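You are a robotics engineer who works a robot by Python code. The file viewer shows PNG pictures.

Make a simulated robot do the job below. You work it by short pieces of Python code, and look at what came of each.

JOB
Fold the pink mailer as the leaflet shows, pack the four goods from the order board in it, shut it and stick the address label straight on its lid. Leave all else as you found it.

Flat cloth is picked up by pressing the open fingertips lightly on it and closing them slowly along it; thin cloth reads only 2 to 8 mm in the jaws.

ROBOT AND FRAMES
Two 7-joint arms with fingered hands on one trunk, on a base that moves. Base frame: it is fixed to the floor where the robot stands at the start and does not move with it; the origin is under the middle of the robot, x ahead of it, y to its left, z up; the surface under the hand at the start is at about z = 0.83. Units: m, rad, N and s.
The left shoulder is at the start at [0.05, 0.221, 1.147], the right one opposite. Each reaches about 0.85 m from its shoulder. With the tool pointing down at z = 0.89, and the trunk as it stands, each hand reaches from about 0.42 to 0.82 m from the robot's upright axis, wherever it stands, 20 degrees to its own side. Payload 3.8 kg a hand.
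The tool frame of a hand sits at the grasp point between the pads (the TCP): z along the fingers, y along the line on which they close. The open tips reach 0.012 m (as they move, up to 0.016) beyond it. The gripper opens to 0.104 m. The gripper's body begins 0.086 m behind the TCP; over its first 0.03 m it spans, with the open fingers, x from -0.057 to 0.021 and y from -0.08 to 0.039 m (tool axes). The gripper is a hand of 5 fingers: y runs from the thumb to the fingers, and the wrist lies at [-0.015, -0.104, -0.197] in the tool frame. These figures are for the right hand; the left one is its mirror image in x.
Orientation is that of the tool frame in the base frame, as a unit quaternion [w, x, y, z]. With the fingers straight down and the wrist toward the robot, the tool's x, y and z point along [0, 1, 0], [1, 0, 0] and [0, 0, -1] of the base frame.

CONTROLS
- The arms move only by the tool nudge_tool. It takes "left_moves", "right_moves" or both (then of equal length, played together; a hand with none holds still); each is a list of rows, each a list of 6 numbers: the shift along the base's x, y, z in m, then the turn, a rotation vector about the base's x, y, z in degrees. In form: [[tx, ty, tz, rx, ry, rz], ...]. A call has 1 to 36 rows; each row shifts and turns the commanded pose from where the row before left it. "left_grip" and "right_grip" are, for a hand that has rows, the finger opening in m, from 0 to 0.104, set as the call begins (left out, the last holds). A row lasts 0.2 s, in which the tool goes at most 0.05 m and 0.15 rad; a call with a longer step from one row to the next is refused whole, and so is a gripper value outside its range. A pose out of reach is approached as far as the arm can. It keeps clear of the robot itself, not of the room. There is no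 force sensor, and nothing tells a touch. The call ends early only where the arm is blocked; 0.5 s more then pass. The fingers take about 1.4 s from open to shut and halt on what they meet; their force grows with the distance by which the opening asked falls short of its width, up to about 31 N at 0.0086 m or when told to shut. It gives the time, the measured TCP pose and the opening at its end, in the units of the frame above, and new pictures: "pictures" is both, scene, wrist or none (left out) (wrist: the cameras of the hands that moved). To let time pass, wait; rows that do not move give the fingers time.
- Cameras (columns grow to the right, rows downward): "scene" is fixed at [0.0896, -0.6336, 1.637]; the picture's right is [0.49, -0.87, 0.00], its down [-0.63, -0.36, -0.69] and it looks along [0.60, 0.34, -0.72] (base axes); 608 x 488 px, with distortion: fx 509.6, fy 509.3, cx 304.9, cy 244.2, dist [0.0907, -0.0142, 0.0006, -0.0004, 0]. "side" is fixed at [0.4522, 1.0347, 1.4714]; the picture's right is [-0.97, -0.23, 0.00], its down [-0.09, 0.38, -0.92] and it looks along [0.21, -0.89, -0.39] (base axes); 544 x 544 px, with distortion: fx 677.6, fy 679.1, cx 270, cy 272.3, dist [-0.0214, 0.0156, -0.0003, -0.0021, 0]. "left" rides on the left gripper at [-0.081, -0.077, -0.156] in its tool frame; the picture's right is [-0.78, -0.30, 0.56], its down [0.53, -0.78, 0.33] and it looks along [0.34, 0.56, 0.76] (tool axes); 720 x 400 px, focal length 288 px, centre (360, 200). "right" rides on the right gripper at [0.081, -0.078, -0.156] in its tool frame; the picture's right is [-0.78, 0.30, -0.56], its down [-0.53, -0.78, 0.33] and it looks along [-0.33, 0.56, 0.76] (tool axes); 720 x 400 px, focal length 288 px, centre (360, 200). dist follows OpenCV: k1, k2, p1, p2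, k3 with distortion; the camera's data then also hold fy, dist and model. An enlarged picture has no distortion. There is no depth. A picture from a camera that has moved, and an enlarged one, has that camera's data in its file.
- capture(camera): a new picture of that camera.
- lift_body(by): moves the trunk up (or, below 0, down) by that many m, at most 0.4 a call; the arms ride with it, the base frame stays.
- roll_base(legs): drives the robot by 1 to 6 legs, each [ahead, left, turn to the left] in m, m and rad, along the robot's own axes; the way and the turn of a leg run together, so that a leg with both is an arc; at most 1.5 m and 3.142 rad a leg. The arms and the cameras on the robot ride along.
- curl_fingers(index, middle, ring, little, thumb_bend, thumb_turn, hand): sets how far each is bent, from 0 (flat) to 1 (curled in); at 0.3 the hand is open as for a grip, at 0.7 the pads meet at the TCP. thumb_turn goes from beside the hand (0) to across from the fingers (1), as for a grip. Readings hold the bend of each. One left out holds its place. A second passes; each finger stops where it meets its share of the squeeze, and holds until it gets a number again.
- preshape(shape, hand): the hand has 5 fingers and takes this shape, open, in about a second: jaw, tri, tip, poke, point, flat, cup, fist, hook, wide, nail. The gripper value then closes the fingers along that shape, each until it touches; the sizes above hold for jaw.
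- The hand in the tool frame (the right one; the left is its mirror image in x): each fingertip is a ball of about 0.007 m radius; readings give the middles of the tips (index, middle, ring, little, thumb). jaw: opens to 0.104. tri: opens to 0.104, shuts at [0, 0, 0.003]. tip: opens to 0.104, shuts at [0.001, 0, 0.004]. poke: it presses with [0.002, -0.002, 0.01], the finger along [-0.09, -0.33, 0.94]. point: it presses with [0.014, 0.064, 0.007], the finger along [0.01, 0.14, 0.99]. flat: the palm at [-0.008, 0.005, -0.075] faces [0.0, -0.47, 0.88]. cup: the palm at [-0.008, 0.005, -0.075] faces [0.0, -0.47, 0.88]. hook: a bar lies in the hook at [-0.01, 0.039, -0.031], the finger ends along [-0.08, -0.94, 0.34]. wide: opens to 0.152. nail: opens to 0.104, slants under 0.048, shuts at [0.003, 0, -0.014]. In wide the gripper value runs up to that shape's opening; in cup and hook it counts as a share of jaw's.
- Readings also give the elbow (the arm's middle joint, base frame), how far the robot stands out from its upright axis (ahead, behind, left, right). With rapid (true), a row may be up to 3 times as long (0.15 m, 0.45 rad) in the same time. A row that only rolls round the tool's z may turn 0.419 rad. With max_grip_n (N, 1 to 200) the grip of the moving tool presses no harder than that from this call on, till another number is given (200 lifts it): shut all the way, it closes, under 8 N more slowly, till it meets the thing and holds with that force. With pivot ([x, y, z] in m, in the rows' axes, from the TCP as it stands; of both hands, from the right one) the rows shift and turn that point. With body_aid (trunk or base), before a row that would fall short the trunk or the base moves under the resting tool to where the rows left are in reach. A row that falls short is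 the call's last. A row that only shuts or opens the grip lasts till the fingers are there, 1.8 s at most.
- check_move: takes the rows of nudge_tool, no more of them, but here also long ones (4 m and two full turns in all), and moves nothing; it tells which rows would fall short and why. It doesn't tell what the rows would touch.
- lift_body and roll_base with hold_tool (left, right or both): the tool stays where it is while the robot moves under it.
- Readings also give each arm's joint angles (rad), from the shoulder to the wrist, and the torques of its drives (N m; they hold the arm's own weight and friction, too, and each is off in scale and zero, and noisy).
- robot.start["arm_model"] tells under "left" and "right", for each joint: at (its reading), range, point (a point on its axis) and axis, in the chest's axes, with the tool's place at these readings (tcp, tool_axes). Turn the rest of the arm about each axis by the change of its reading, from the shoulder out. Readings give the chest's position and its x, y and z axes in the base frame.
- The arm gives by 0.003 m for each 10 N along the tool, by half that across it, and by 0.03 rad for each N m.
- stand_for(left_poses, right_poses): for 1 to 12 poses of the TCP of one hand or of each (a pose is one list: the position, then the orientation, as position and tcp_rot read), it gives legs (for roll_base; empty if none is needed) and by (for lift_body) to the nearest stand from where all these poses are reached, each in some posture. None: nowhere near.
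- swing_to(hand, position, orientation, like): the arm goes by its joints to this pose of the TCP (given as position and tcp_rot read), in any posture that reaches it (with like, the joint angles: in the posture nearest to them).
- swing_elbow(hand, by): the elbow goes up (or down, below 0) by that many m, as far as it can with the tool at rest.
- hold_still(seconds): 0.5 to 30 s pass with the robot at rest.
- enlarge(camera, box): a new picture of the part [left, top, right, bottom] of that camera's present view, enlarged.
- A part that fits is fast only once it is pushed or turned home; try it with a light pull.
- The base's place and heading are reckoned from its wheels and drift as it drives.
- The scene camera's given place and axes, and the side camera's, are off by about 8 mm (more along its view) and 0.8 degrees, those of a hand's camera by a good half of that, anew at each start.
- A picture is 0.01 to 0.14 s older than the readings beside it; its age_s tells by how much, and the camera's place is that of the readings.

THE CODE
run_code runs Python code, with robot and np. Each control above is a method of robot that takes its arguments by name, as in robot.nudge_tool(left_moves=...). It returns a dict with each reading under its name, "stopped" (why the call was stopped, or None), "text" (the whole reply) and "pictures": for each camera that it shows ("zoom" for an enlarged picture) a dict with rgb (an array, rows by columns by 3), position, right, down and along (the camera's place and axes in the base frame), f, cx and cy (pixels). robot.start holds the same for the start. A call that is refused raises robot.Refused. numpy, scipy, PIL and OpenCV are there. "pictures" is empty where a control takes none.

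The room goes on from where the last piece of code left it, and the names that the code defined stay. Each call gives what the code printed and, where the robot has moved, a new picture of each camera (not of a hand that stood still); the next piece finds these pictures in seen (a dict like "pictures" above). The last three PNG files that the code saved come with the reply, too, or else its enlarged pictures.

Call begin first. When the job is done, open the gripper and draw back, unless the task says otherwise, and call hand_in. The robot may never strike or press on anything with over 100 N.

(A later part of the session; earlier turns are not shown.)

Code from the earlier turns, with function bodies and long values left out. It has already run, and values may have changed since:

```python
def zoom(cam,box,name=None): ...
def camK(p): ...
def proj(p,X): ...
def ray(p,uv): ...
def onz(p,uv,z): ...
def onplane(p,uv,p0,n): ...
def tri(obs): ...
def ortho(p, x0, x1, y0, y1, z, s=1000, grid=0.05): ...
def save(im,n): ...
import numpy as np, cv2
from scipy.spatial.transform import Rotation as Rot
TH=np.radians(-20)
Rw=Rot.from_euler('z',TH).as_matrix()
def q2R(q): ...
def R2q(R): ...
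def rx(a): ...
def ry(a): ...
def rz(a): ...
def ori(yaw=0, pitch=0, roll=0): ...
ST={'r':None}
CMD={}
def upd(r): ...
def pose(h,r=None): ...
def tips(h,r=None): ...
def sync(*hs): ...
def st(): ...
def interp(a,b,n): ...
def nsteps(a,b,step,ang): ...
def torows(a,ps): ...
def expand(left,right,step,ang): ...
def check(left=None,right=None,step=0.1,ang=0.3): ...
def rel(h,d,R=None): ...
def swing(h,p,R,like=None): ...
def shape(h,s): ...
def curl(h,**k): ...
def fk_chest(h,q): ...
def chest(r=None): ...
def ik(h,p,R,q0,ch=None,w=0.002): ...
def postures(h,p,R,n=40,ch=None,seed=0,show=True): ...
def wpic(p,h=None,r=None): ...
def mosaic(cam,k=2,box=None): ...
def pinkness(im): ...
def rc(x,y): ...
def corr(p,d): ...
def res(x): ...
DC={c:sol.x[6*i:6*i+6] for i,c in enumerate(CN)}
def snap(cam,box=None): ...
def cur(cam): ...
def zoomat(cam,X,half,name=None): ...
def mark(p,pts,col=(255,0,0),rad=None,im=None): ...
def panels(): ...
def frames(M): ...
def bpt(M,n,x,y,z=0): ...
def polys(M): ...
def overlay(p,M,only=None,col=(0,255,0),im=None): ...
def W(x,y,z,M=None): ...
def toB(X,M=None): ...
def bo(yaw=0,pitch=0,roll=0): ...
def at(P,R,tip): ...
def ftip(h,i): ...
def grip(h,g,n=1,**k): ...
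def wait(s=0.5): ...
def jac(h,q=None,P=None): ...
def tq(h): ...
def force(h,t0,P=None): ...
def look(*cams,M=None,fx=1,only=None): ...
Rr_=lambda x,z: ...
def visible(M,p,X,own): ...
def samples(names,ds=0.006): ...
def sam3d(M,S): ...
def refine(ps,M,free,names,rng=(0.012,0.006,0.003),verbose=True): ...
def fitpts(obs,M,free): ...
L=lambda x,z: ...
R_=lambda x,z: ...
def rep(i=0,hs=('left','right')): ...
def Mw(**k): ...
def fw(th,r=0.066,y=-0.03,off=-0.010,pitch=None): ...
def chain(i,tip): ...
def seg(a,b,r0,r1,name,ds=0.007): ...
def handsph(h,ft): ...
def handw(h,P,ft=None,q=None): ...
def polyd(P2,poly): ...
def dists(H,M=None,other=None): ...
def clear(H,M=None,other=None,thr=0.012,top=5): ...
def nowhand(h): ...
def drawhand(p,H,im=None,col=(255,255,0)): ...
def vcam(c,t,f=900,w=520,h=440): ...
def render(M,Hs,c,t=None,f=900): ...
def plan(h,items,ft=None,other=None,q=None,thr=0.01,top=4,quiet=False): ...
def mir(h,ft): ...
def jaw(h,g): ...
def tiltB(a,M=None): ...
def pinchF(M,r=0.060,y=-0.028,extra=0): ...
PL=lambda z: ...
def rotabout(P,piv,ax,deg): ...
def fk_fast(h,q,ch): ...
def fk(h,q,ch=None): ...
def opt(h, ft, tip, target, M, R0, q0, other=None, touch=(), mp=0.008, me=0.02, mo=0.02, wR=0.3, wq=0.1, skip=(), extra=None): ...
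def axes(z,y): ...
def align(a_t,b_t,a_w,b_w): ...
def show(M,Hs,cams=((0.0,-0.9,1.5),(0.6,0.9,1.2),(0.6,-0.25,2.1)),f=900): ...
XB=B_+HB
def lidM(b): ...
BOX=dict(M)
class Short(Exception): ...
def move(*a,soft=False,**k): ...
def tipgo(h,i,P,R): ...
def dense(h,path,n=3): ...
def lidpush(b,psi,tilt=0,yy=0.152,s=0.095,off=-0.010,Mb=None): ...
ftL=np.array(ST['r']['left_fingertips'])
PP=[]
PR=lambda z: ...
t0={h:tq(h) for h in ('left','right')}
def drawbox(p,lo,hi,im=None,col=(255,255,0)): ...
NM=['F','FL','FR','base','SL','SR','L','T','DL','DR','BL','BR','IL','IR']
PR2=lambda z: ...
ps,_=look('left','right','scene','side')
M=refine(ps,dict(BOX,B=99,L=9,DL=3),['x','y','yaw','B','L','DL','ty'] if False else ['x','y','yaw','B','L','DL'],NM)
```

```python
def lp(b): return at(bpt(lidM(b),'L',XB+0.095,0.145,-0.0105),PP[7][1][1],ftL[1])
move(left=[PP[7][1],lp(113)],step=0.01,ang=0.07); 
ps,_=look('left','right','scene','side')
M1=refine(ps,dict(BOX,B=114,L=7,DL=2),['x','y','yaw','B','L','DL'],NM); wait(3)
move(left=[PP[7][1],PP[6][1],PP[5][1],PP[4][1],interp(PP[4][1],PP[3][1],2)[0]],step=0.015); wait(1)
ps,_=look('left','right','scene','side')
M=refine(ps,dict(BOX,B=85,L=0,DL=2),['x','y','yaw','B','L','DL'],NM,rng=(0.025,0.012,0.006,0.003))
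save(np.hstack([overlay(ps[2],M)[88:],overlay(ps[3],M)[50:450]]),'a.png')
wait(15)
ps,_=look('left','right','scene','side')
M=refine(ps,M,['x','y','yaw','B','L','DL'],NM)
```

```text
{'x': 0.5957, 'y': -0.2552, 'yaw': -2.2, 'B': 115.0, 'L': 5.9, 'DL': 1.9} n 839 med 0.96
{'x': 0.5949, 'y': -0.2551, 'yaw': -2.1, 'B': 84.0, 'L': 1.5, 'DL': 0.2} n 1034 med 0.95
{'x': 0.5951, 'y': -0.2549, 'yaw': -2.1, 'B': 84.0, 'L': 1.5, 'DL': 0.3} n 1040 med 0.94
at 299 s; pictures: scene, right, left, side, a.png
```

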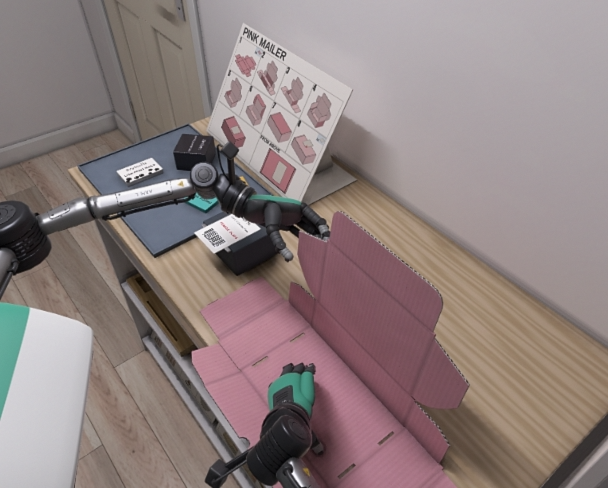

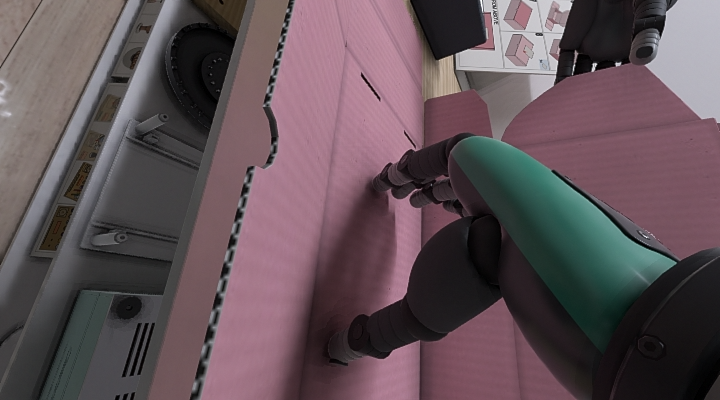

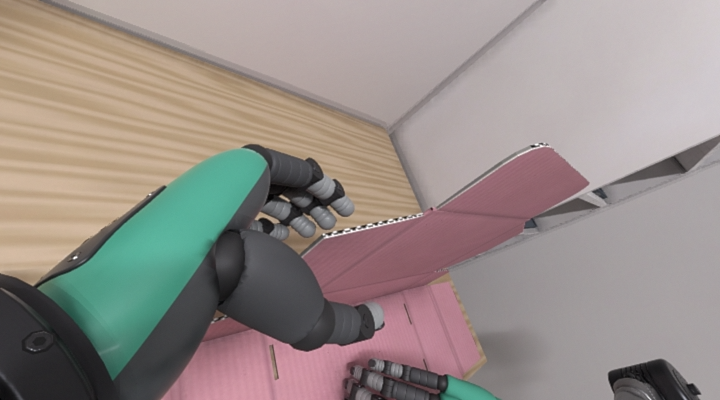

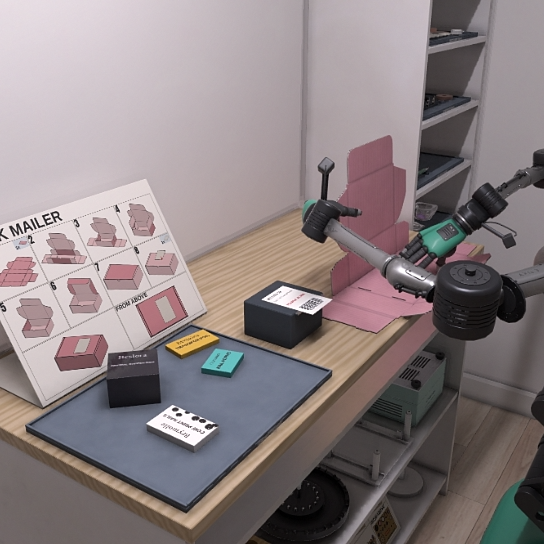

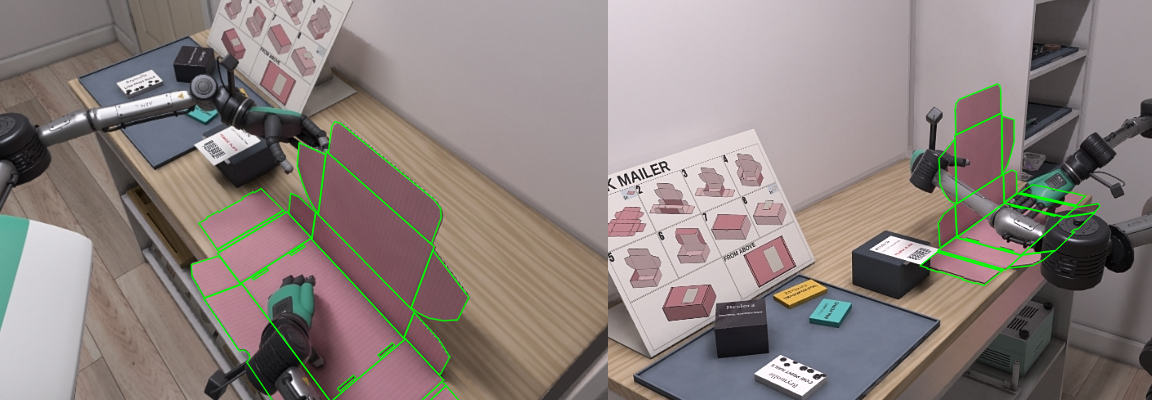

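```python
move(left=[PP[4][1],PP[5][1],PP[6][1],PP[7][1],lp(113),lp(118)],step=0.012,ang=0.07); wait(1)
ps,_=look('left','right','scene','side')
M1=refine(ps,dict(BOX,B=119,L=7,DL=2),['x','y','yaw','B','L','DL'],NM)
move(left=[lp(113),PP[7][1],PP[6][1],PP[5][1],PP[4][1],interp(PP[4][1],PP[3][1],3)[0]],step=0.015); wait(1)
ps,_=look('left','right','scene','side')
M=refine(ps,dict(BOX,B=88,L=1,DL=0),['x','y','yaw','B','L','DL'],NM)
BOX=dict(M,DL=0)
move(left=rel('left',-CMD['left'][1][:,2]*0.06),step=0.015)
move(right=[PR2(0.02),PR2(0.06)],step=0.015); st()
```

```text
{'x': 0.5956, 'y': -0.2549, 'yaw': -2.3, 'B': 121.2, 'L': 3.9, 'DL': 1.3} n 822 med 0.96
{'x': 0.5951, 'y': -0.2548, 'yaw': -2.2, 'B': 95.5, 'L': -7.6, 'DL': 7.3} n 815 med 1.0
left p [ 0.6945 -0.0516  1.0339] err [ 1.3 -0.4  0.2] [-0.1  0.   0.2] gap 0.062 q [1.646, 1.145, -1.244, 1.436, -0.599, 0.927, -2.786] elb [0.31 0.22 1.04]
right p [ 0.5542 -0.2667  0.8938] err [-0.3  1.5  0.8] [ 0.1 -0.1  0.3] gap 0.0991 q [1.827, 0.796, -1.515, 2.278, 0.995, -1.075, 0.274] elb [ 0.39 -0.67  1.06]
t 321.8 chest [ 0.123 -0.259  1.066] base [-0.014, -0.2679, -0.35]
at 322 s; pictures: scene, right, left, side
```

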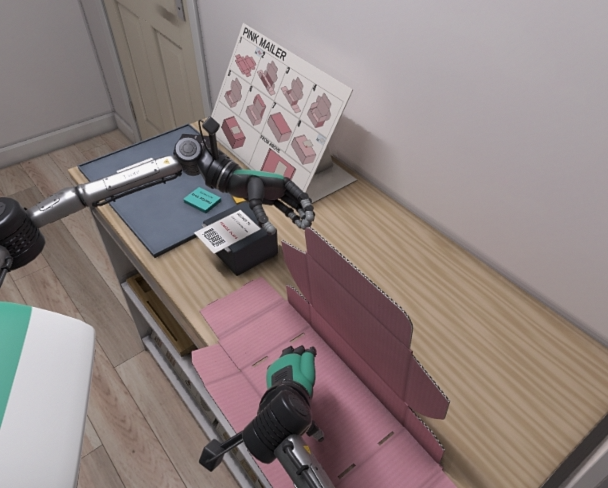

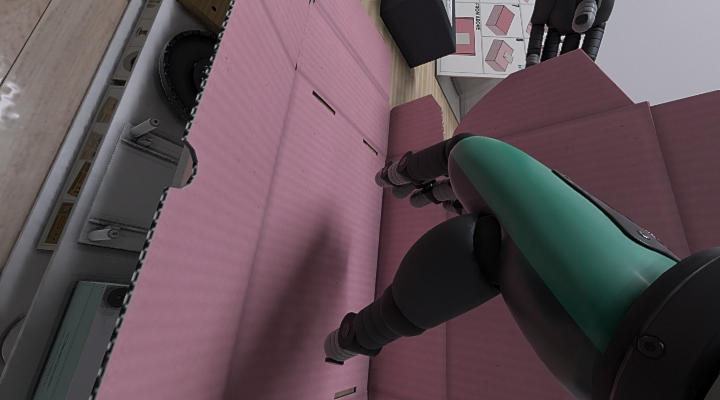

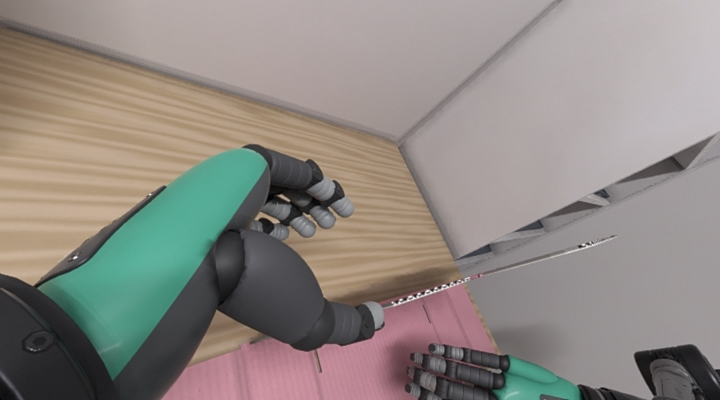

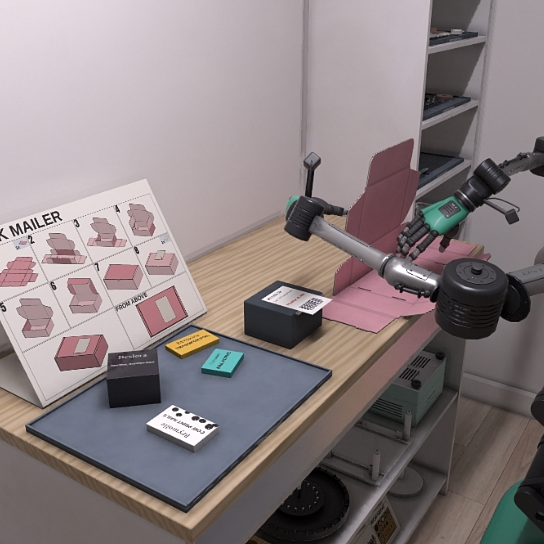

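```python
move(left=[rel('left',(0,0.05,0.02)),((0.64,0.10,1.10),CMD['left'][1])])
upd(robot.lift_body(by=0.08,hold_tool='both')); 
qL,e=ik('left',np.array((0.58,0.10,1.08)),ori(-55),np.array([1.5,1.1,-1.1,1.8,1.5,-1.2,0.0])); print(qL,e)
swing('left',(0.58,0.10,1.08),ori(-55),like=qL)
move(left=((0.56,0.02,1.0),ori(-65,10)),right=((0.53,-0.40,0.97),ori(60,10))); wait(); st()
ps,_=look('left','right','scene','side')
M=refine(ps,dict(BOX,B=90,L=1,DL=0),['x','y','yaw','B','L','F'],NM,rng=(0.02,0.012,0.006,0.003))
save(np.vstack([np.hstack([overlay(ps[0],M),overlay(ps[1],M)]),np.hstack([overlay(ps[2],M)[88:],overlay(ps[3],M)[50:450],np.zeros((400,288,3),np.uint8)])]),'a.png')
```

```text
[ 1.5242  1.3049 -0.9514  1.5753  1.9237 -1.4936 -0.6385] 2.6589333448950068e-05
left p [0.5607 0.0205 0.9993] err [ 0.7  0.5 -0.7] [-0.  -0.2 -0. ] gap 0.062 q [1.18, 1.398, -0.894, 1.817, 2.1, -1.138, -0.829] elb [0.2  0.24 1.12]
right p [ 0.5254 -0.3998  0.969 ] err [-4.6  0.2 -1. ] [ 0.1 -0.6  0.2] gap 0.0991 q [1.653, 1.312, -1.504, 2.169, 1.763, -0.777, -0.284] elb [ 0.23 -0.76  1.14]
t 334.0 chest [ 0.092 -0.258  1.151] base [-0.014, -0.2679, -0.35]
{'x': 0.594, 'y': -0.2562, 'yaw': -2.2, 'B': 94.7, 'L': 1.9, 'F': 24.5} n 1410 med 0.86
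at 334 s; pictures: scene, right, left, side, a.png
```

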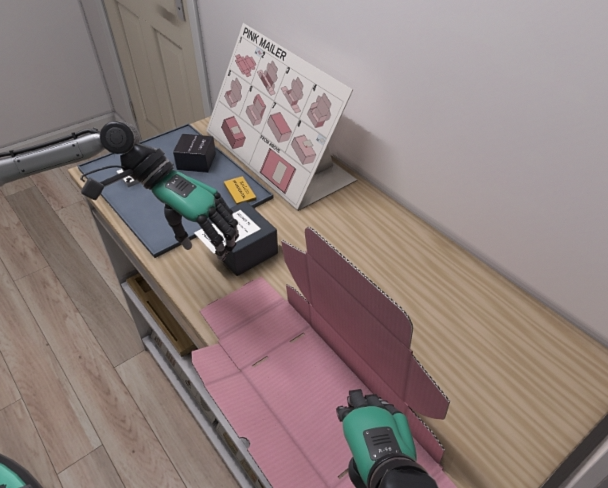

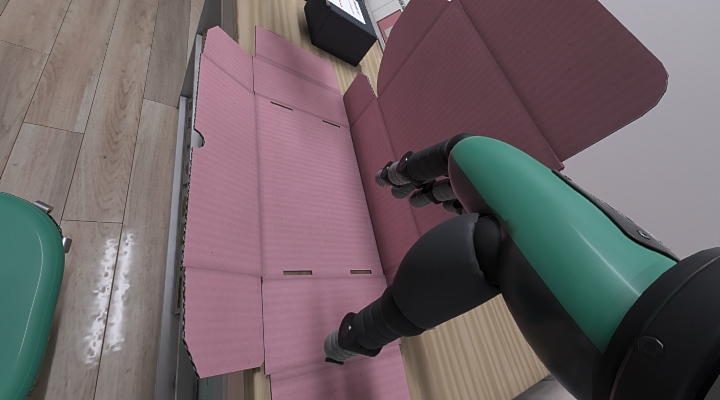

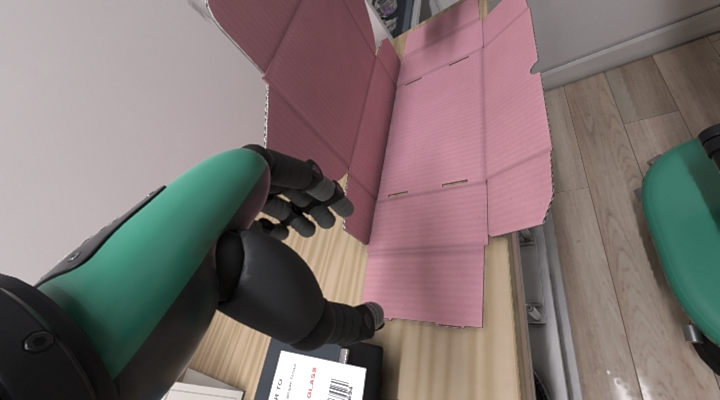

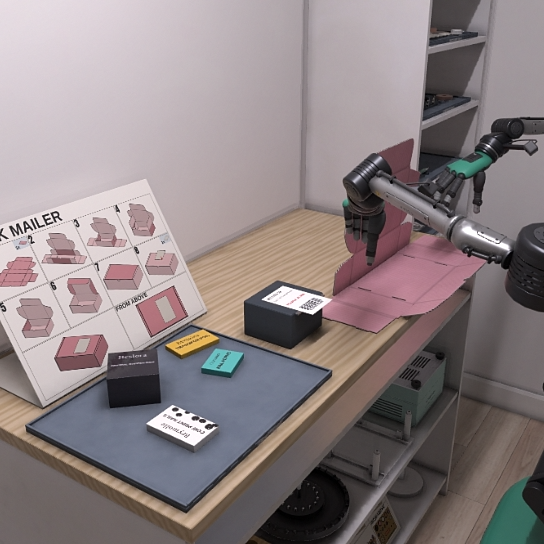

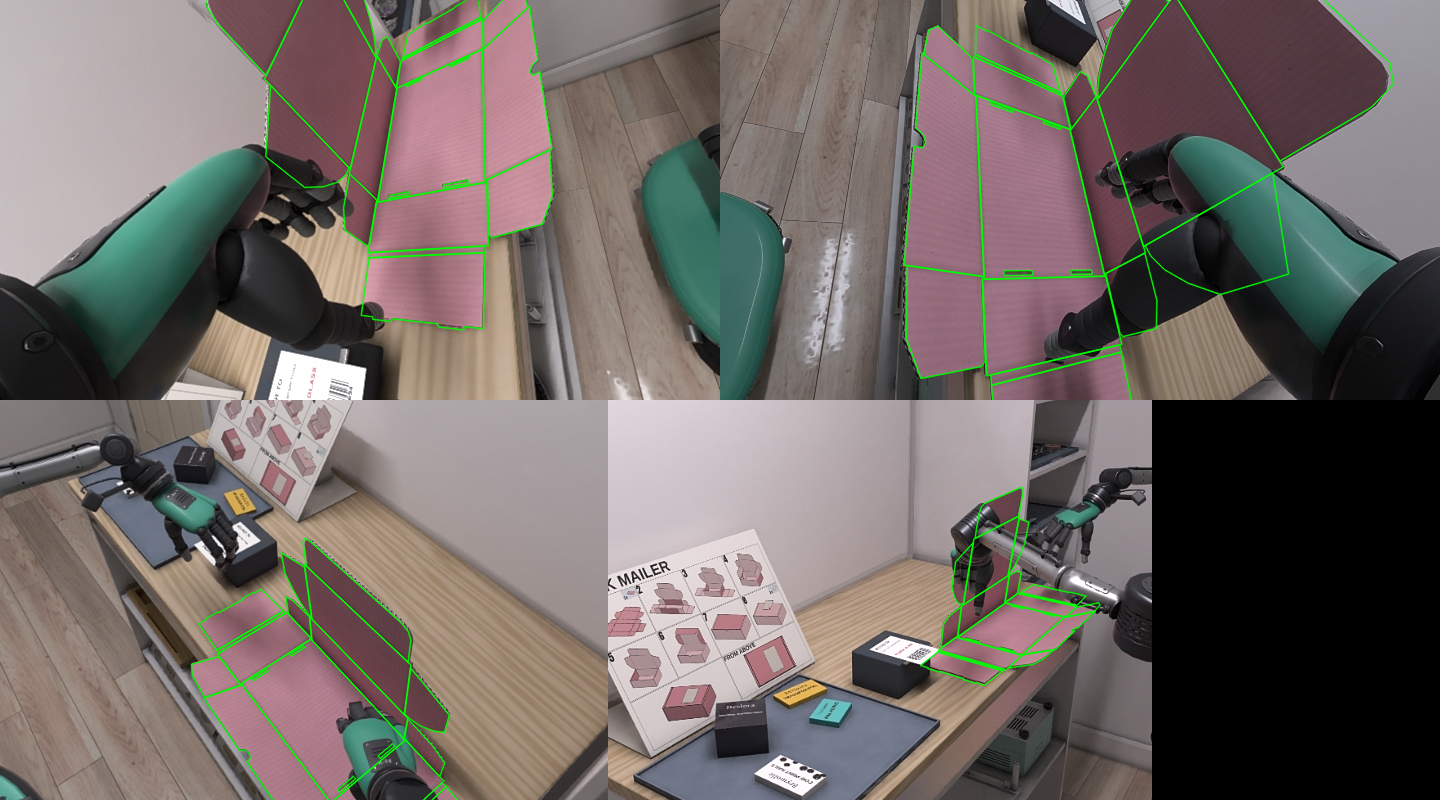

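```python
BOX=dict(M)
PR2=lambda z:(W(-0.04,-0.03,z),bo(70,2,-22))
o=plan('right',[(z,PR2(z),BOX) for z in (0.1,0.011)]); HRh=o[-1][1]
ftL=np.array(ST['r']['left_fingertips'])
def lidback(b,l,off=0.008,s=0.10,y=0.08):
    Mb=dict(BOX,B=b,L=l); return at(bpt(Mb,'L',XB+s,y,off),bo(-20,42),ftL[1]),Mb
seq=[lidback(95,2,0.04),lidback(95,2),lidback(80,-3),lidback(65,-8)]
o=plan('left',[(i,P,m) for i,(P,m) in enumerate(seq)],other=HRh,thr=0.03)
plan('left',[(i,P,BOX) for i,P in enumerate(dense('left',[seq[0][0]],4))],other=HRh,thr=0.03)
r=check(left=[s[0] for s in seq],step=0.04,ang=0.15)
```

```text
0.1 e0 j4:0.36 elb [ 0.35 -0.68  1.13] 
0.011 e0 j4:0.43 elb [ 0.34 -0.67  1.08] base/thumb2:-1 base/index2:1 table/thumb2:2 table/index2:3
0 e0 j4:0.11 elb [0.16 0.05 0.87] L/ring2:29 L/little2:29 DL/little2:29
1 e0 j4:0.22 elb [0.19 0.04 0.87] L/ring2:-3 L/little2:-3 DL/little2:-3 L/middle2:0
2 e0 j4:0.42 elb [0.24 0.03 0.88] L/ring2:-2 L/middle2:1 L/little2:2 DL/little2:2
3 e0 j4:0.65 elb [0.27 0.03 0.89] L/ring2:0 L/middle2:1 L/index2:6 L/little2:7
0 e0 j4:0.48 elb [0.19 0.25 1.13] 
1 e0 j4:0.29 elb [0.18 0.25 1.13] 
2 e0 j4:0.15 elb [0.2  0.24 1.07] DL/little2:29
3 e0 j4:0.11 elb [0.22 0.19 0.98] L/ring2:30
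every row is in reach
left fingertips at the last pose, as now bent (base frame): [[0.637, -0.442, 0.992], [0.648, -0.429, 0.992], [0.658, -0.415, 0.996], [0.663, -0.401, 1.006], [0.599, -0.4, 0.943]]
at 334 s; pictures: scene, side
```

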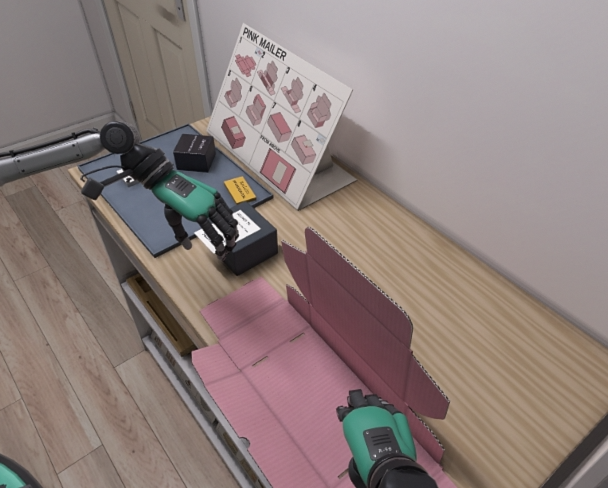

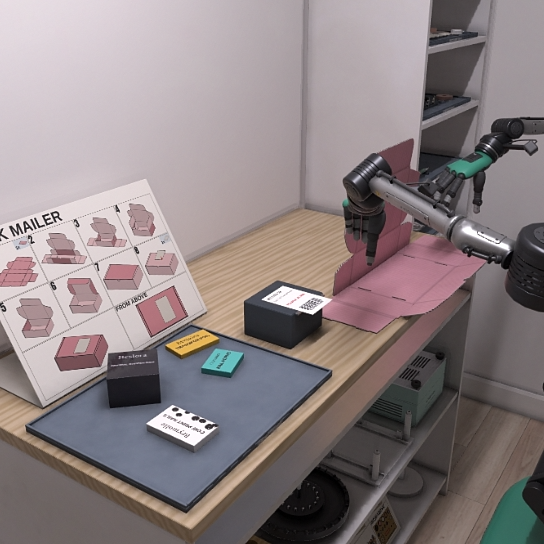

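```python
def meas(M0,free,names=None,rng=(0.02,0.012,0.006,0.003),img=True,cams=('left','right','scene','side')):
    global ps
    ps=[snap(c) for c in cams]
    M=refine(ps,M0,free,names or NM,rng=rng) if free else M0
    if img: panel(M)
    return M
def panel(M,name='a.png',only=None):
    o=[]
    for p in ps:
        im=overlay(p,M,only)
        if p['cam'] in ('scene','side'):
            uv=proj(p,W(0,0,0.08,M)); H,Wd=im.shape[:2]; hw=150 if p['cam']=='scene' else 125; hh=int(hw*400/600)
            a=int(np.clip(uv[0]-hw,0,Wd-2*hw)); b=int(np.clip(uv[1]-hh,0,H-2*hh)); q=dict(p); s=720/(2*hw)
            q.update(rgb=cv2.resize(p['rgb'][b:b+2*hh,a:a+2*hw],None,fx=s,fy=s,interpolation=cv2.INTER_CUBIC),f=p['f']*s,fy=p.get('fy',p['f'])*s,cx=(p['cx']-a+0.5)*s-0.5,cy=(p['cy']-b+0.5)*s-0.5)
            im=overlay(q,M,only)[:478]
        o.append(im)
    rows=[np.hstack(o[i:i+2]) for i in range(0,len(o),2)]
    save(np.vstack(rows),name)
move(right=[PR2(0.1),PR2(0.02)]); move(right=PR2(0.002),step=0.005)
move(left=seq[0][0])
move(left=[seq[1][0],seq[2][0],lidback(70,-6)[0]],step=0.012)
M1=meas(dict(BOX,B=70,L=-6),['x','y','yaw','B','L'],img=False)
move(left=seq[0][0],step=0.015); wait()
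M=meas(dict(BOX,B=90,L=1),['x','y','yaw','B','L'])
```

```text
{'x': 0.5943, 'y': -0.2554, 'yaw': -2.2, 'B': 66.6, 'L': -0.8} n 928 med 0.84
{'x': 0.5942, 'y': -0.255, 'yaw': -2.3, 'B': 72.3, 'L': 20.9} n 709 med 0.85
at 353 s; pictures: scene, right, left, side, a.png
```

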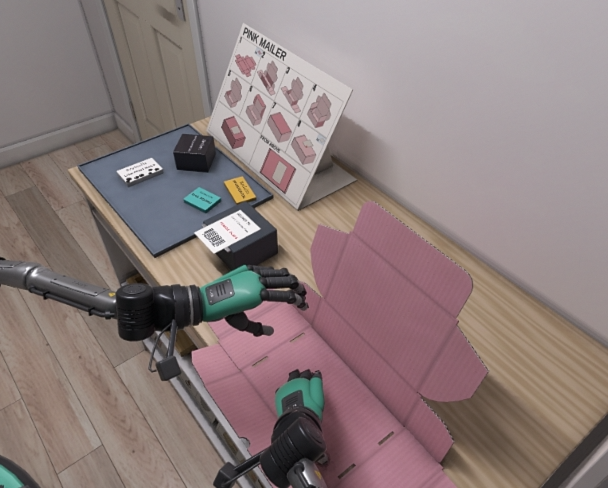

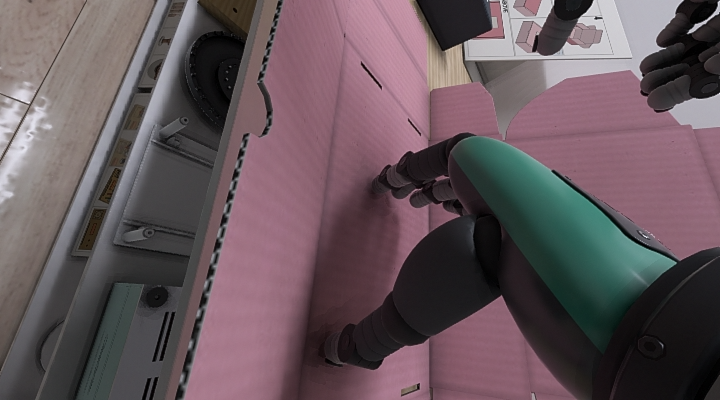

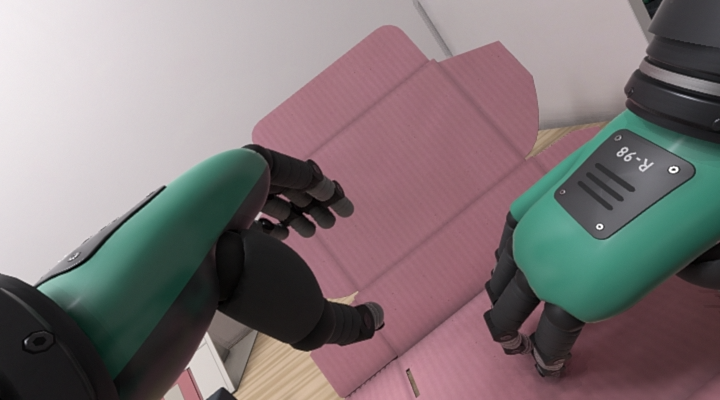

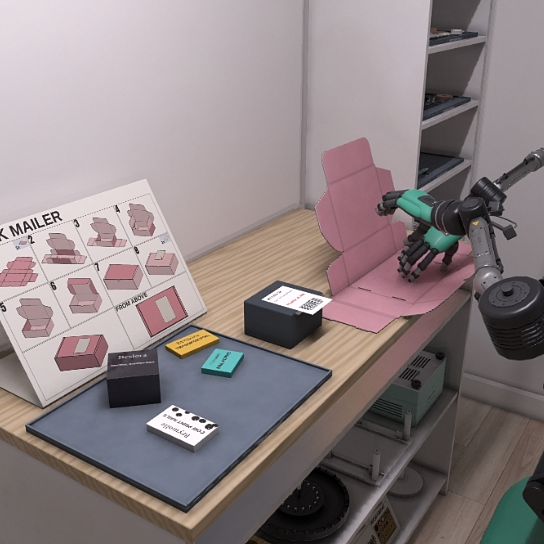

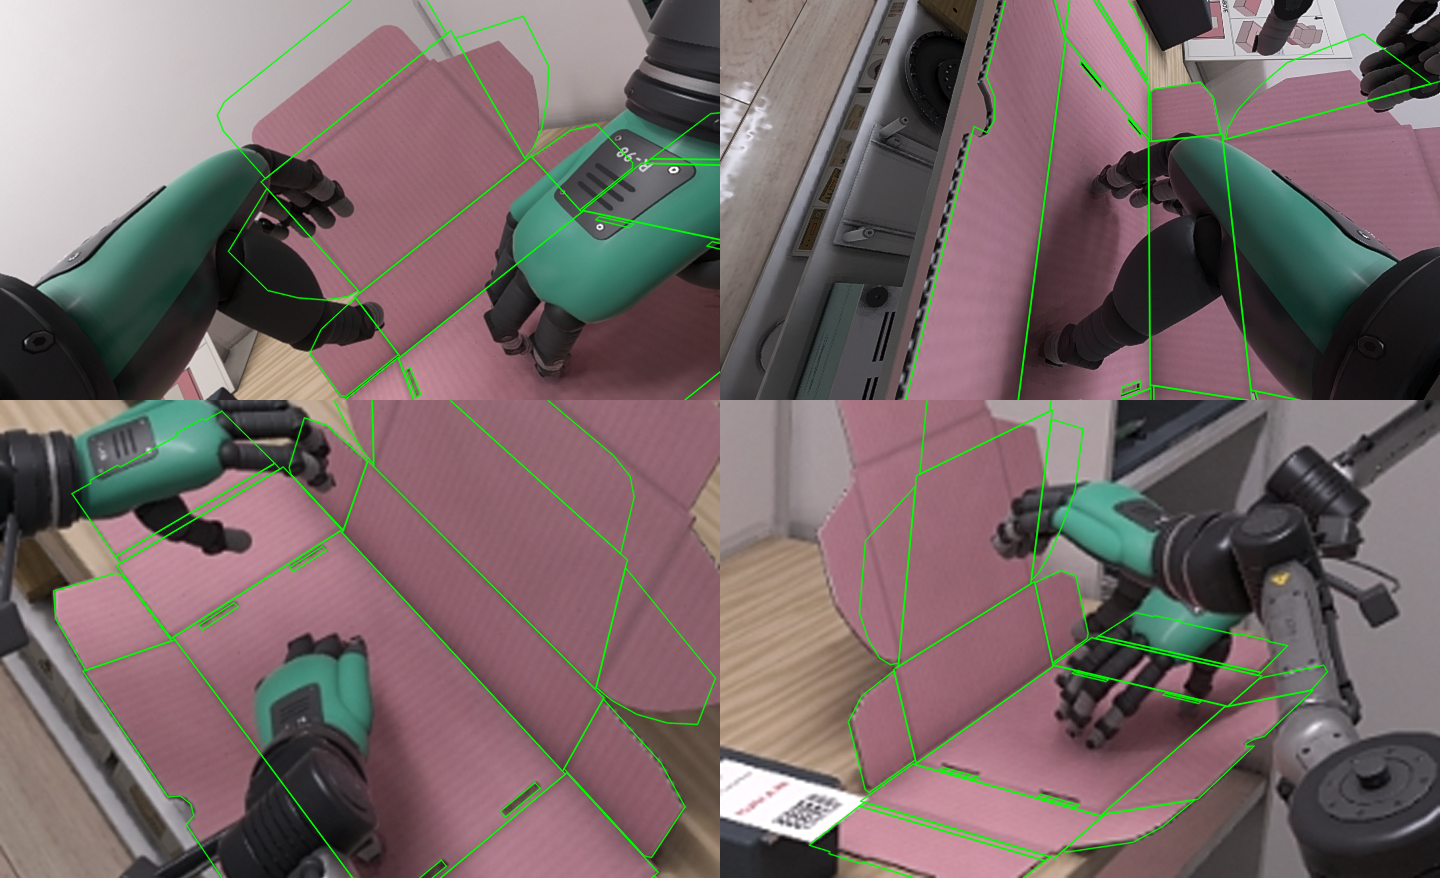

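```python
BOX=meas(dict(BOX,B=72,L=0),['x','y','yaw','B','L'],img=False)
HRh=nowhand('right')
def lidM(b): return dict(BOX,B=b,L=float(np.clip((b-72)*0.25,0,6)))
q=np.array([1.5,0.8,-1.2,1.6,1.0,-1.5,0.6]); PP=[]
for b in (72,85,100,110,118,122):
    Mb=lidM(b); R0=bo(-10,np.interp(b,[72,120],[20,-8]),-35)
    P,q=opt('left',ftL,ftL[1],bpt(Mb,'L',XB+0.100,0.152,-0.0105),Mb,R0,q,other=HRh,touch=('index2','middle2','ring2','little2'),mp=0.005,wq=0.03)
    PP.append((b,P,Mb,q)); print(b,q.round(2),np.degrees(Rot.from_matrix(P[1]@R0.T).magnitude()).round(),fk('left',q)[2][[3,5]].round(2).tolist(),clear(handw('left',P,ftL,q),Mb,HRh,0.025,7), '| R:',clear(HRh,Mb,None,0.03,20).count('L/'),round(min(dists(HRh,Mb)[k].min() for k in ('L','T','DR'))*1000))
P0=PP[0][1]; pre=(P0[0]-P0[1][:,2]*0.06+P0[1][:,1]*0.012,P0[1]); ins=(P0[0]+P0[1][:,1]*0.012,P0[1])
path=[rel('left',(-0.02,0.08,0.05)),(pre[0]+np.array([-0.03,0.03,0.02]),pre[1]),pre,ins]
plan('left',[(i,P,BOX) for i,P in enumerate(dense('left',path,3))],other=HRh,thr=0.025)
r=check(left=path+[x[1] for x in PP],step=0.05,ang=0.2)
```

```text
{'x': 0.594, 'y': -0.2554, 'yaw': -2.2, 'B': 73.2, 'L': -2.0} n 1006 med 0.89
72 [ 1.    0.87 -0.69  1.56  1.64 -0.8   0.1 ] 16.0 [[0.3, 0.17, 1.03], [0.6, 0.06, 1.1]] DL/index2:-7 DL/middle1:-1 DL/ring1:5 DL/little1:11 L/index2:18 | R: 0 92
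85 [ 1.25  0.86 -0.81  1.59  1.51 -1.24  0.72] 20.0 [[0.32, 0.17, 1.07], [0.6, 0.03, 1.19]] DL/middle2:1 DL/index2:1 DL/ring2:2 DL/little2:6 L/index2:19 | R: 0 76
100 [ 1.07  1.12 -0.76  1.93  1.51 -0.99  0.68] 1.0 [[0.26, 0.22, 1.08], [0.52, 0.04, 1.17]] DL/middle2:1 DL/index2:2 DL/ring2:3 DL/little2:7 L/index2:19 | R: 0 58
110 [ 1.05  1.16 -0.75  1.98  1.6  -1.04  0.65] 0.0 [[0.25, 0.22, 1.08], [0.51, 0.04, 1.17]] DL/middle2:1 DL/ring2:2 DL/index2:3 DL/little2:7 L/index2:19 | R: 0 44
118 [ 1.04  1.19 -0.74  1.99  1.67 -1.09  0.61] 0.0 [[0.24, 0.23, 1.08], [0.51, 0.05, 1.17]] DL/middle2:1 DL/ring2:1 DL/index2:4 DL/little2:7 L/index2:20 | R: 2 24
122 [ 1.02  1.21 -0.74  2.01  1.69 -1.08  0.61] 0.0 [[0.24, 0.23, 1.09], [0.5, 0.05, 1.16]] DL/ring2:1 DL/middle2:1 DL/index2:5 DL/little2:6 L/index2:20 | R: 4 7
0 e0 j4:0.07 elb [0.22 0.23 1.05] 
1 e0 j4:0.03 elb [0.2  0.24 1.09] 
2 e5 j4:0.03 elb [0.17 0.25 1.13] 
3 e0 j4:0.25 elb [0.18 0.25 1.12] 
4 e0 j4:0.56 elb [0.22 0.24 1.09] 
5 e0 j4:0.93 elb [0.27 0.21 1.07] 
6 e0 j4:0.96 elb [0.28 0.2  1.07] 
7 e0 j4:0.99 elb [0.29 0.19 1.06] 
8 e0 j4:1.02 elb [0.3  0.18 1.06] DL/middle2:17 DL/index2:22 DL/ring2:22
9 e0 j4:1.01 elb [0.3  0.18 1.06] DL/middle2:1 DL/index2:3 DL/ring2:9 DL/little2:25
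10 e0 j4:1.01 elb [0.31 0.18 1.05] DL/index2:-7 DL/middle2:4 DL/ring2:12 DL/little2:19
11 e0 j4:1.01 elb [0.31 0.17 1.04] DL/index1:-9 DL/middle1:10 DL/ring1:15 DL/little1:17
every row is in reach
left fingertips at the last pose, as now bent (base frame): [[0.507, -0.307, 0.994], [0.514, -0.296, 0.984], [0.524, -0.283, 0.978], [0.537, -0.269, 0.979], [0.45, -0.258, 1.0]]
at 359 s; pictures: scene, side
```

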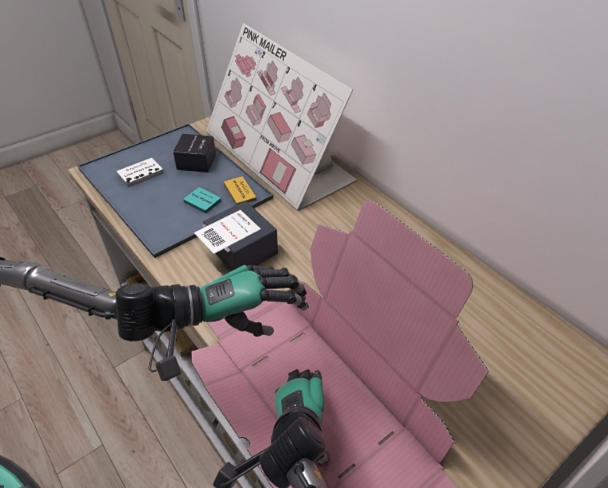

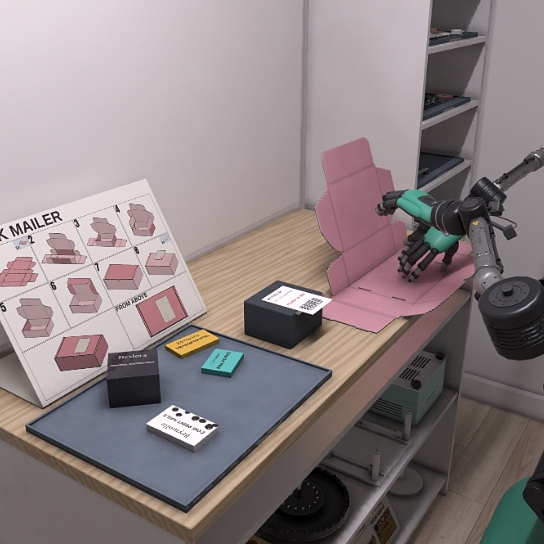

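```python
R100=PP[2][1][1]; ayv=rz(BOX['yaw'])@np.array([0,1,0.])
def lp(b,off=-0.0105,yy=0.152,s=0.100,Mb=None):
    Mb=Mb or lidM(b); d=Mb['B']+Mb['L']-106
    return at(bpt(Mb,'L',XB+s,yy,off),Rot.from_rotvec(-ayv*np.radians(d*(0.85 if d<0 else 0.5))).as_matrix()@R100,ftL[1])
path=[rel('left',(0.0,0.10,0.0)),lp(0,0.03,0.25,0.12,BOX),lp(0,-0.022,0.235,0.11,BOX),lp(0,-0.022,0.152,0.10,BOX)]
plan('left',[(i,P,BOX) for i,P in enumerate(dense('left',path,3))]+[(b,lp(b),lidM(b)) for b in (73,85,100,110,118)],other=HRh,thr=0.025)
r=check(left=path+[lp(b) for b in (73,85,100,110,118)],step=0.05,ang=0.2)
```

```text
0 e0 j4:0.11 elb [0.21 0.23 1.05] 
1 e0 j4:0.11 elb [0.19 0.24 1.08] 
2 e0 j4:0.13 elb [0.17 0.25 1.12] 
3 e0 j4:0.40 elb [0.21 0.24 1.1 ] 
4 e0 j6:0.73 elb [0.29 0.2  1.08] 
5 e0 j6:0.29 elb [0.37 0.12 1.12] 
6 e0 j6:0.31 elb [0.38 0.11 1.13] 
7 e0 j6:0.33 elb [0.4  0.08 1.14] 
8 e0 j4:0.25 elb [0.41 0.05 1.16] 
9 e0 j6:0.38 elb [0.41 0.06 1.14] DL/index2:15 DL/middle2:23
10 e0 j6:0.41 elb [0.4  0.06 1.13] DL/index2:12 DL/middle2:12 DL/ring2:18
11 e0 j6:0.44 elb [0.4  0.06 1.12] DL/index2:12 DL/middle2:12 DL/ring2:15 DL/little2:19
73 e0 j6:0.45 elb [0.39 0.08 1.11] DL/index2:1 DL/middle2:1 DL/ring2:3 DL/little2:8
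85 e0 j6:0.64 elb [0.34 0.15 1.07] DL/middle2:1 DL/index2:1 DL/ring2:3 DL/little2:8
100 e0 j4:0.58 elb [0.26 0.21 1.06] DL/middle2:1 DL/index2:2 DL/ring2:3 DL/little2:7
110 e0 j4:0.41 elb [0.22 0.23 1.08] DL/middle2:1 DL/ring2:2 DL/index2:2 DL/little2:7
118 e0 j4:0.29 elb [0.19 0.25 1.1 ] DL/middle2:1 DL/ring2:2 DL/index2:3 DL/little2:6
every row is in reach
left fingertips at the last pose, as now bent (base frame): [[0.516, -0.311, 1.0], [0.525, -0.299, 0.991], [0.535, -0.286, 0.985], [0.545, -0.271, 0.987], [0.456, -0.269, 0.983]]
at 362 s; pictures: scene, side
```

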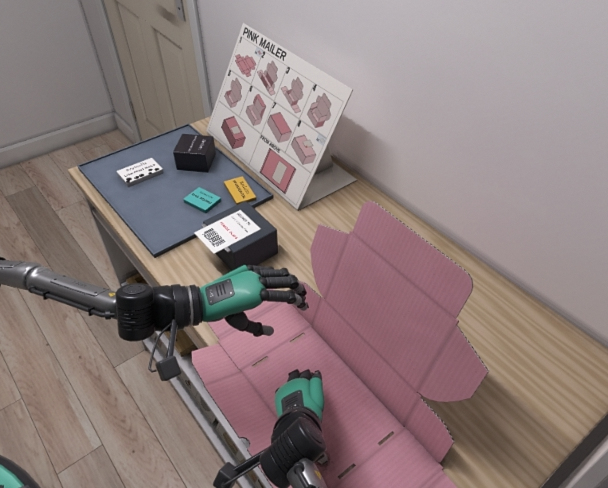

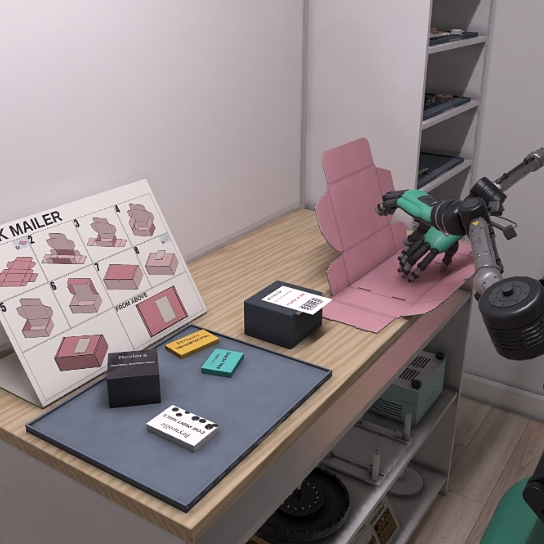

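```python
move(left=path[:2]); move(left=path[2:],step=0.015)
move(right=PR2(-0.001),step=0.004)
def bendlid(b,back):
    move(left=[lp(x) for x in (85,100) if x>back-5]+[lp(b)],step=0.012,ang=0.08); wait(1)
    M1=meas(lidM(b),['x','y','yaw','B','L'],img=False,rng=(0.012,0.006,0.003))
    move(left=[lp(100),lp(88),lp(back)],step=0.015); wait()
    return M1
bendlid(108,76)
M=meas(dict(BOX,B=83,L=1),['x','y','yaw','B','L'])
```

```text
{'x': 0.595, 'y': -0.2539, 'yaw': -2.2, 'B': 109.3, 'L': 1.7} n 830 med 0.76
{'x': 0.5946, 'y': -0.2552, 'yaw': -2.2, 'B': 87.2, 'L': 1.2} n 982 med 0.88
at 385 s; pictures: scene, left, side, a.png
```

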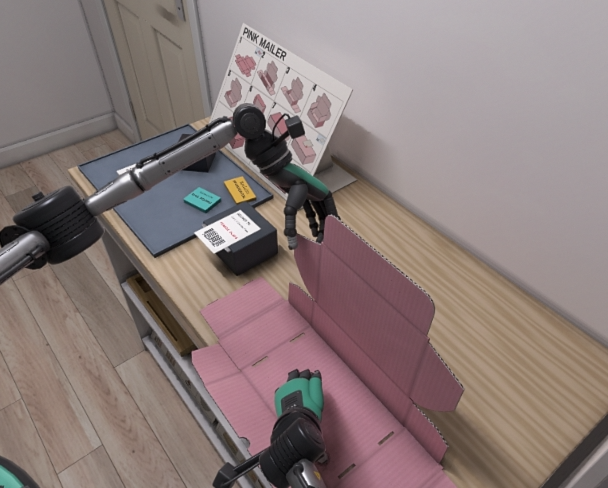

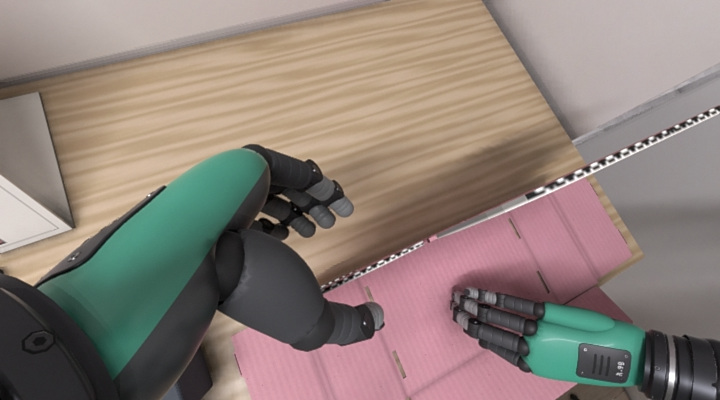

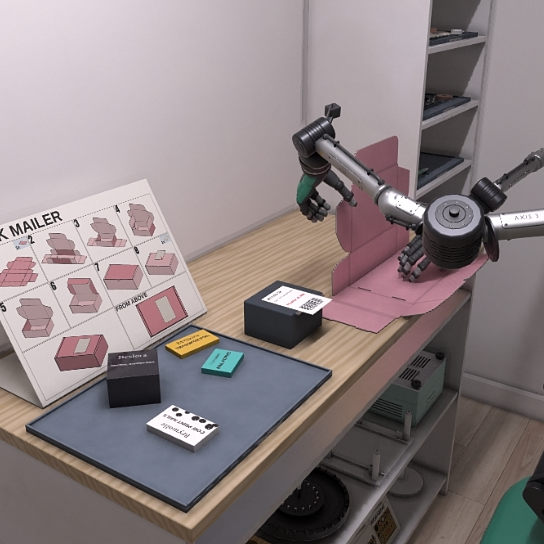

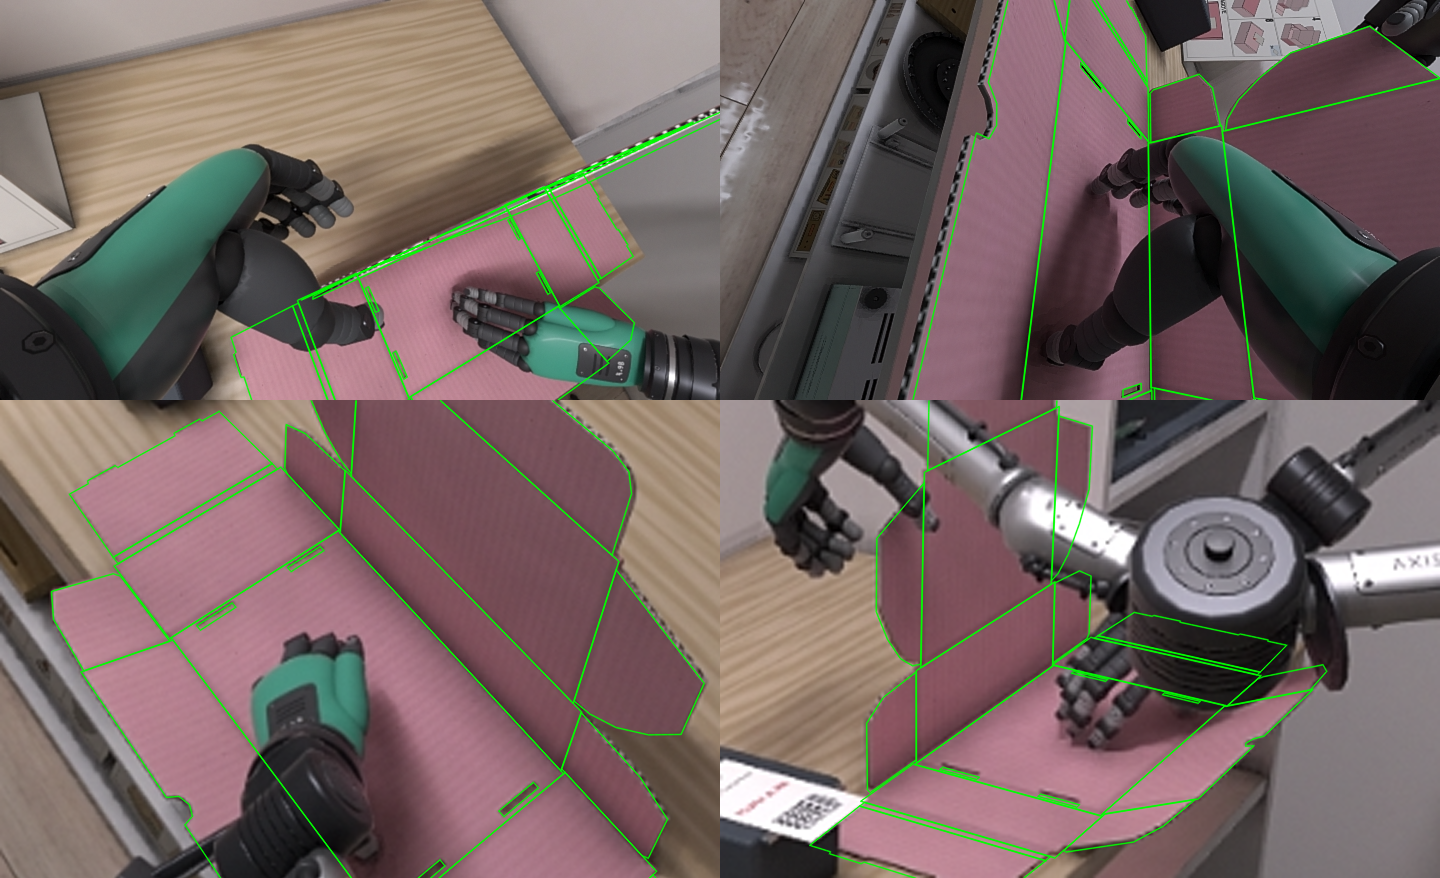

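```python
BOX=dict(M)
move(left=lp(76,yy=0.24,s=0.12),step=0.02)
move(right=[PR2(0.02),PR2(0.07)],step=0.015)
VL,VR=((0.56,0.02,1.0),ori(-65,10)),((0.55,-0.40,0.97),ori(60,10))
move(left=[((0.66,0.03,1.02),ori(-40,10,-15)),VL],right=VR); wait()
lib6=r'''
Rw0=Rot.from_euler('z',TH).as_matrix()
try: Tw
except NameError: Tw=np.zeros(3)
def pose(h,r=None):
    r=r or ST['r']; return Rw.T@(np.array(r[h+'_position'])-Tw), Rw.T@q2R(r[h+'_tcp_rot'])
def chest(r=None):
    r=r or ST['r']; return Rw.T@(np.array(r['chest position'])-Tw), Rw.T@np.array(r['chest axes']).T
def wpic(p,cam):
    q=dict(p); R,T=(Rw,Tw) if cam in('left','right') else (Rw0,np.zeros(3))
    for k in ('right','down','along'): q[k]=R.T@np.array(p[k])
    q['position']=R.T@(np.array(p['position'])-T); return q
def snap(cam,box=None):
    r=robot.capture(camera=cam) if box is None else robot.enlarge(camera=cam,box=box)
    p=wpic(r['pictures'][cam if box is None else 'zoom'],cam); p['cam']=cam
    return corr(p,DC[cam])
def swing(h,p,R,like=None):
    k={} if like is None else {'like':[float(x) for x in like]}
    r=upd(robot.swing_to(hand=h,position=[float(x) for x in Rw@np.array(p)+Tw],orientation=R2q(Rw@R),**k)); CMD[h]=(np.array(p,float),R)
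    if np.linalg.norm(pose(h)[0]-CMD[h][0])>0.004: print('swing off',pose(h)[0]-CMD[h][0]); sync(h)
    return r
def rebase(Mtrue,Mseen):
    # a still thing at Mtrue appears at Mseen: fold that into the frame
    global Rw,Tw
    D=rz(Mseen['yaw']-Mtrue['yaw']); t=np.array([Mseen['x'],Mseen['y'],0])-D@np.array([Mtrue['x'],Mtrue['y'],0])
    Tw=Rw@t+Tw; Rw=Rw@D
    for h in CMD: CMD[h]=(D.T@(CMD[h][0]-t),D.T@CMD[h][1])
def roll(legs,**k):
    r=upd(robot.roll_base(legs=legs,**k)); wait(1.0); sync(); return r
def basepose():
    x,y,a=ST['r']['robot x, y, heading']; return (Rw.T@(np.array([x,y,0])-Tw))[:2], np.degrees(a-np.arctan2(Rw[1,0],Rw[0,0]))
'''
open('lib6.py','w').write(lib6); exec(lib6)
Ma=meas(BOX,['x','y','yaw','F','B','L'],img=False,cams=('left','right'),rng=(0.008,0.004,0.003))
Mf=meas(BOX,['x','y','yaw','F','B','L'],img=False,cams=('scene','side'),rng=(0.008,0.004,0.003))
roll([[-0.09,0,0]]); print(basepose())
move(left=VL,right=VR); wait()
Mb=meas(Ma,['x','y','yaw','F','B','L'],img=False,cams=('left','right'),rng=(0.015,0.008,0.004,0.003))
rebase(Ma,Mb)
BOX=meas(Ma,['x','y','yaw','F','B','L'],rng=(0.006,0.003)); st()
```

```text
{'x': 0.5936, 'y': -0.2566, 'yaw': -2.2, 'F': 24.0, 'B': 87.9, 'L': 0.7} n 707 med 0.69
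{'x': 0.5946, 'y': -0.2554, 'yaw': -2.2, 'F': 24.9, 'B': 87.0, 'L': 1.6} n 704 med 0.96
(array([-0.0095, -0.2565]), np.float64(-0.3972975066573096))
{'x': 0.5943, 'y': -0.2572, 'yaw': -2.0, 'F': 23.7, 'B': 87.6, 'L': 0.4} n 729 med 0.75
{'x': 0.5939, 'y': -0.2563, 'yaw': -2.2, 'F': 24.5, 'B': 87.0, 'L': 1.5} n 1412 med 0.92
left p [0.5593 0.02   0.9987] err [-0.7 -0.6 -1.3] [-0.   0.1  0.1] gap 0.0619 q [1.136, 0.969, -0.627, 1.417, 1.792, -1.401, -0.843] elb [0.21 0.19 1.07]
right p [ 0.5488 -0.398   0.9716] err [-0.3  1.4  1.6] [ 0.1 -0.3  0.2] gap 0.1009 q [1.676, 1.004, -1.52, 1.696, 1.909, -0.833, -0.499] elb [ 0.22 -0.71  1.14]
t 399.4 chest [ 0.003 -0.259  1.15 ] base [-0.0967, -0.2378, -0.356]
at 399 s; pictures: scene, right, left, side, a.png
```

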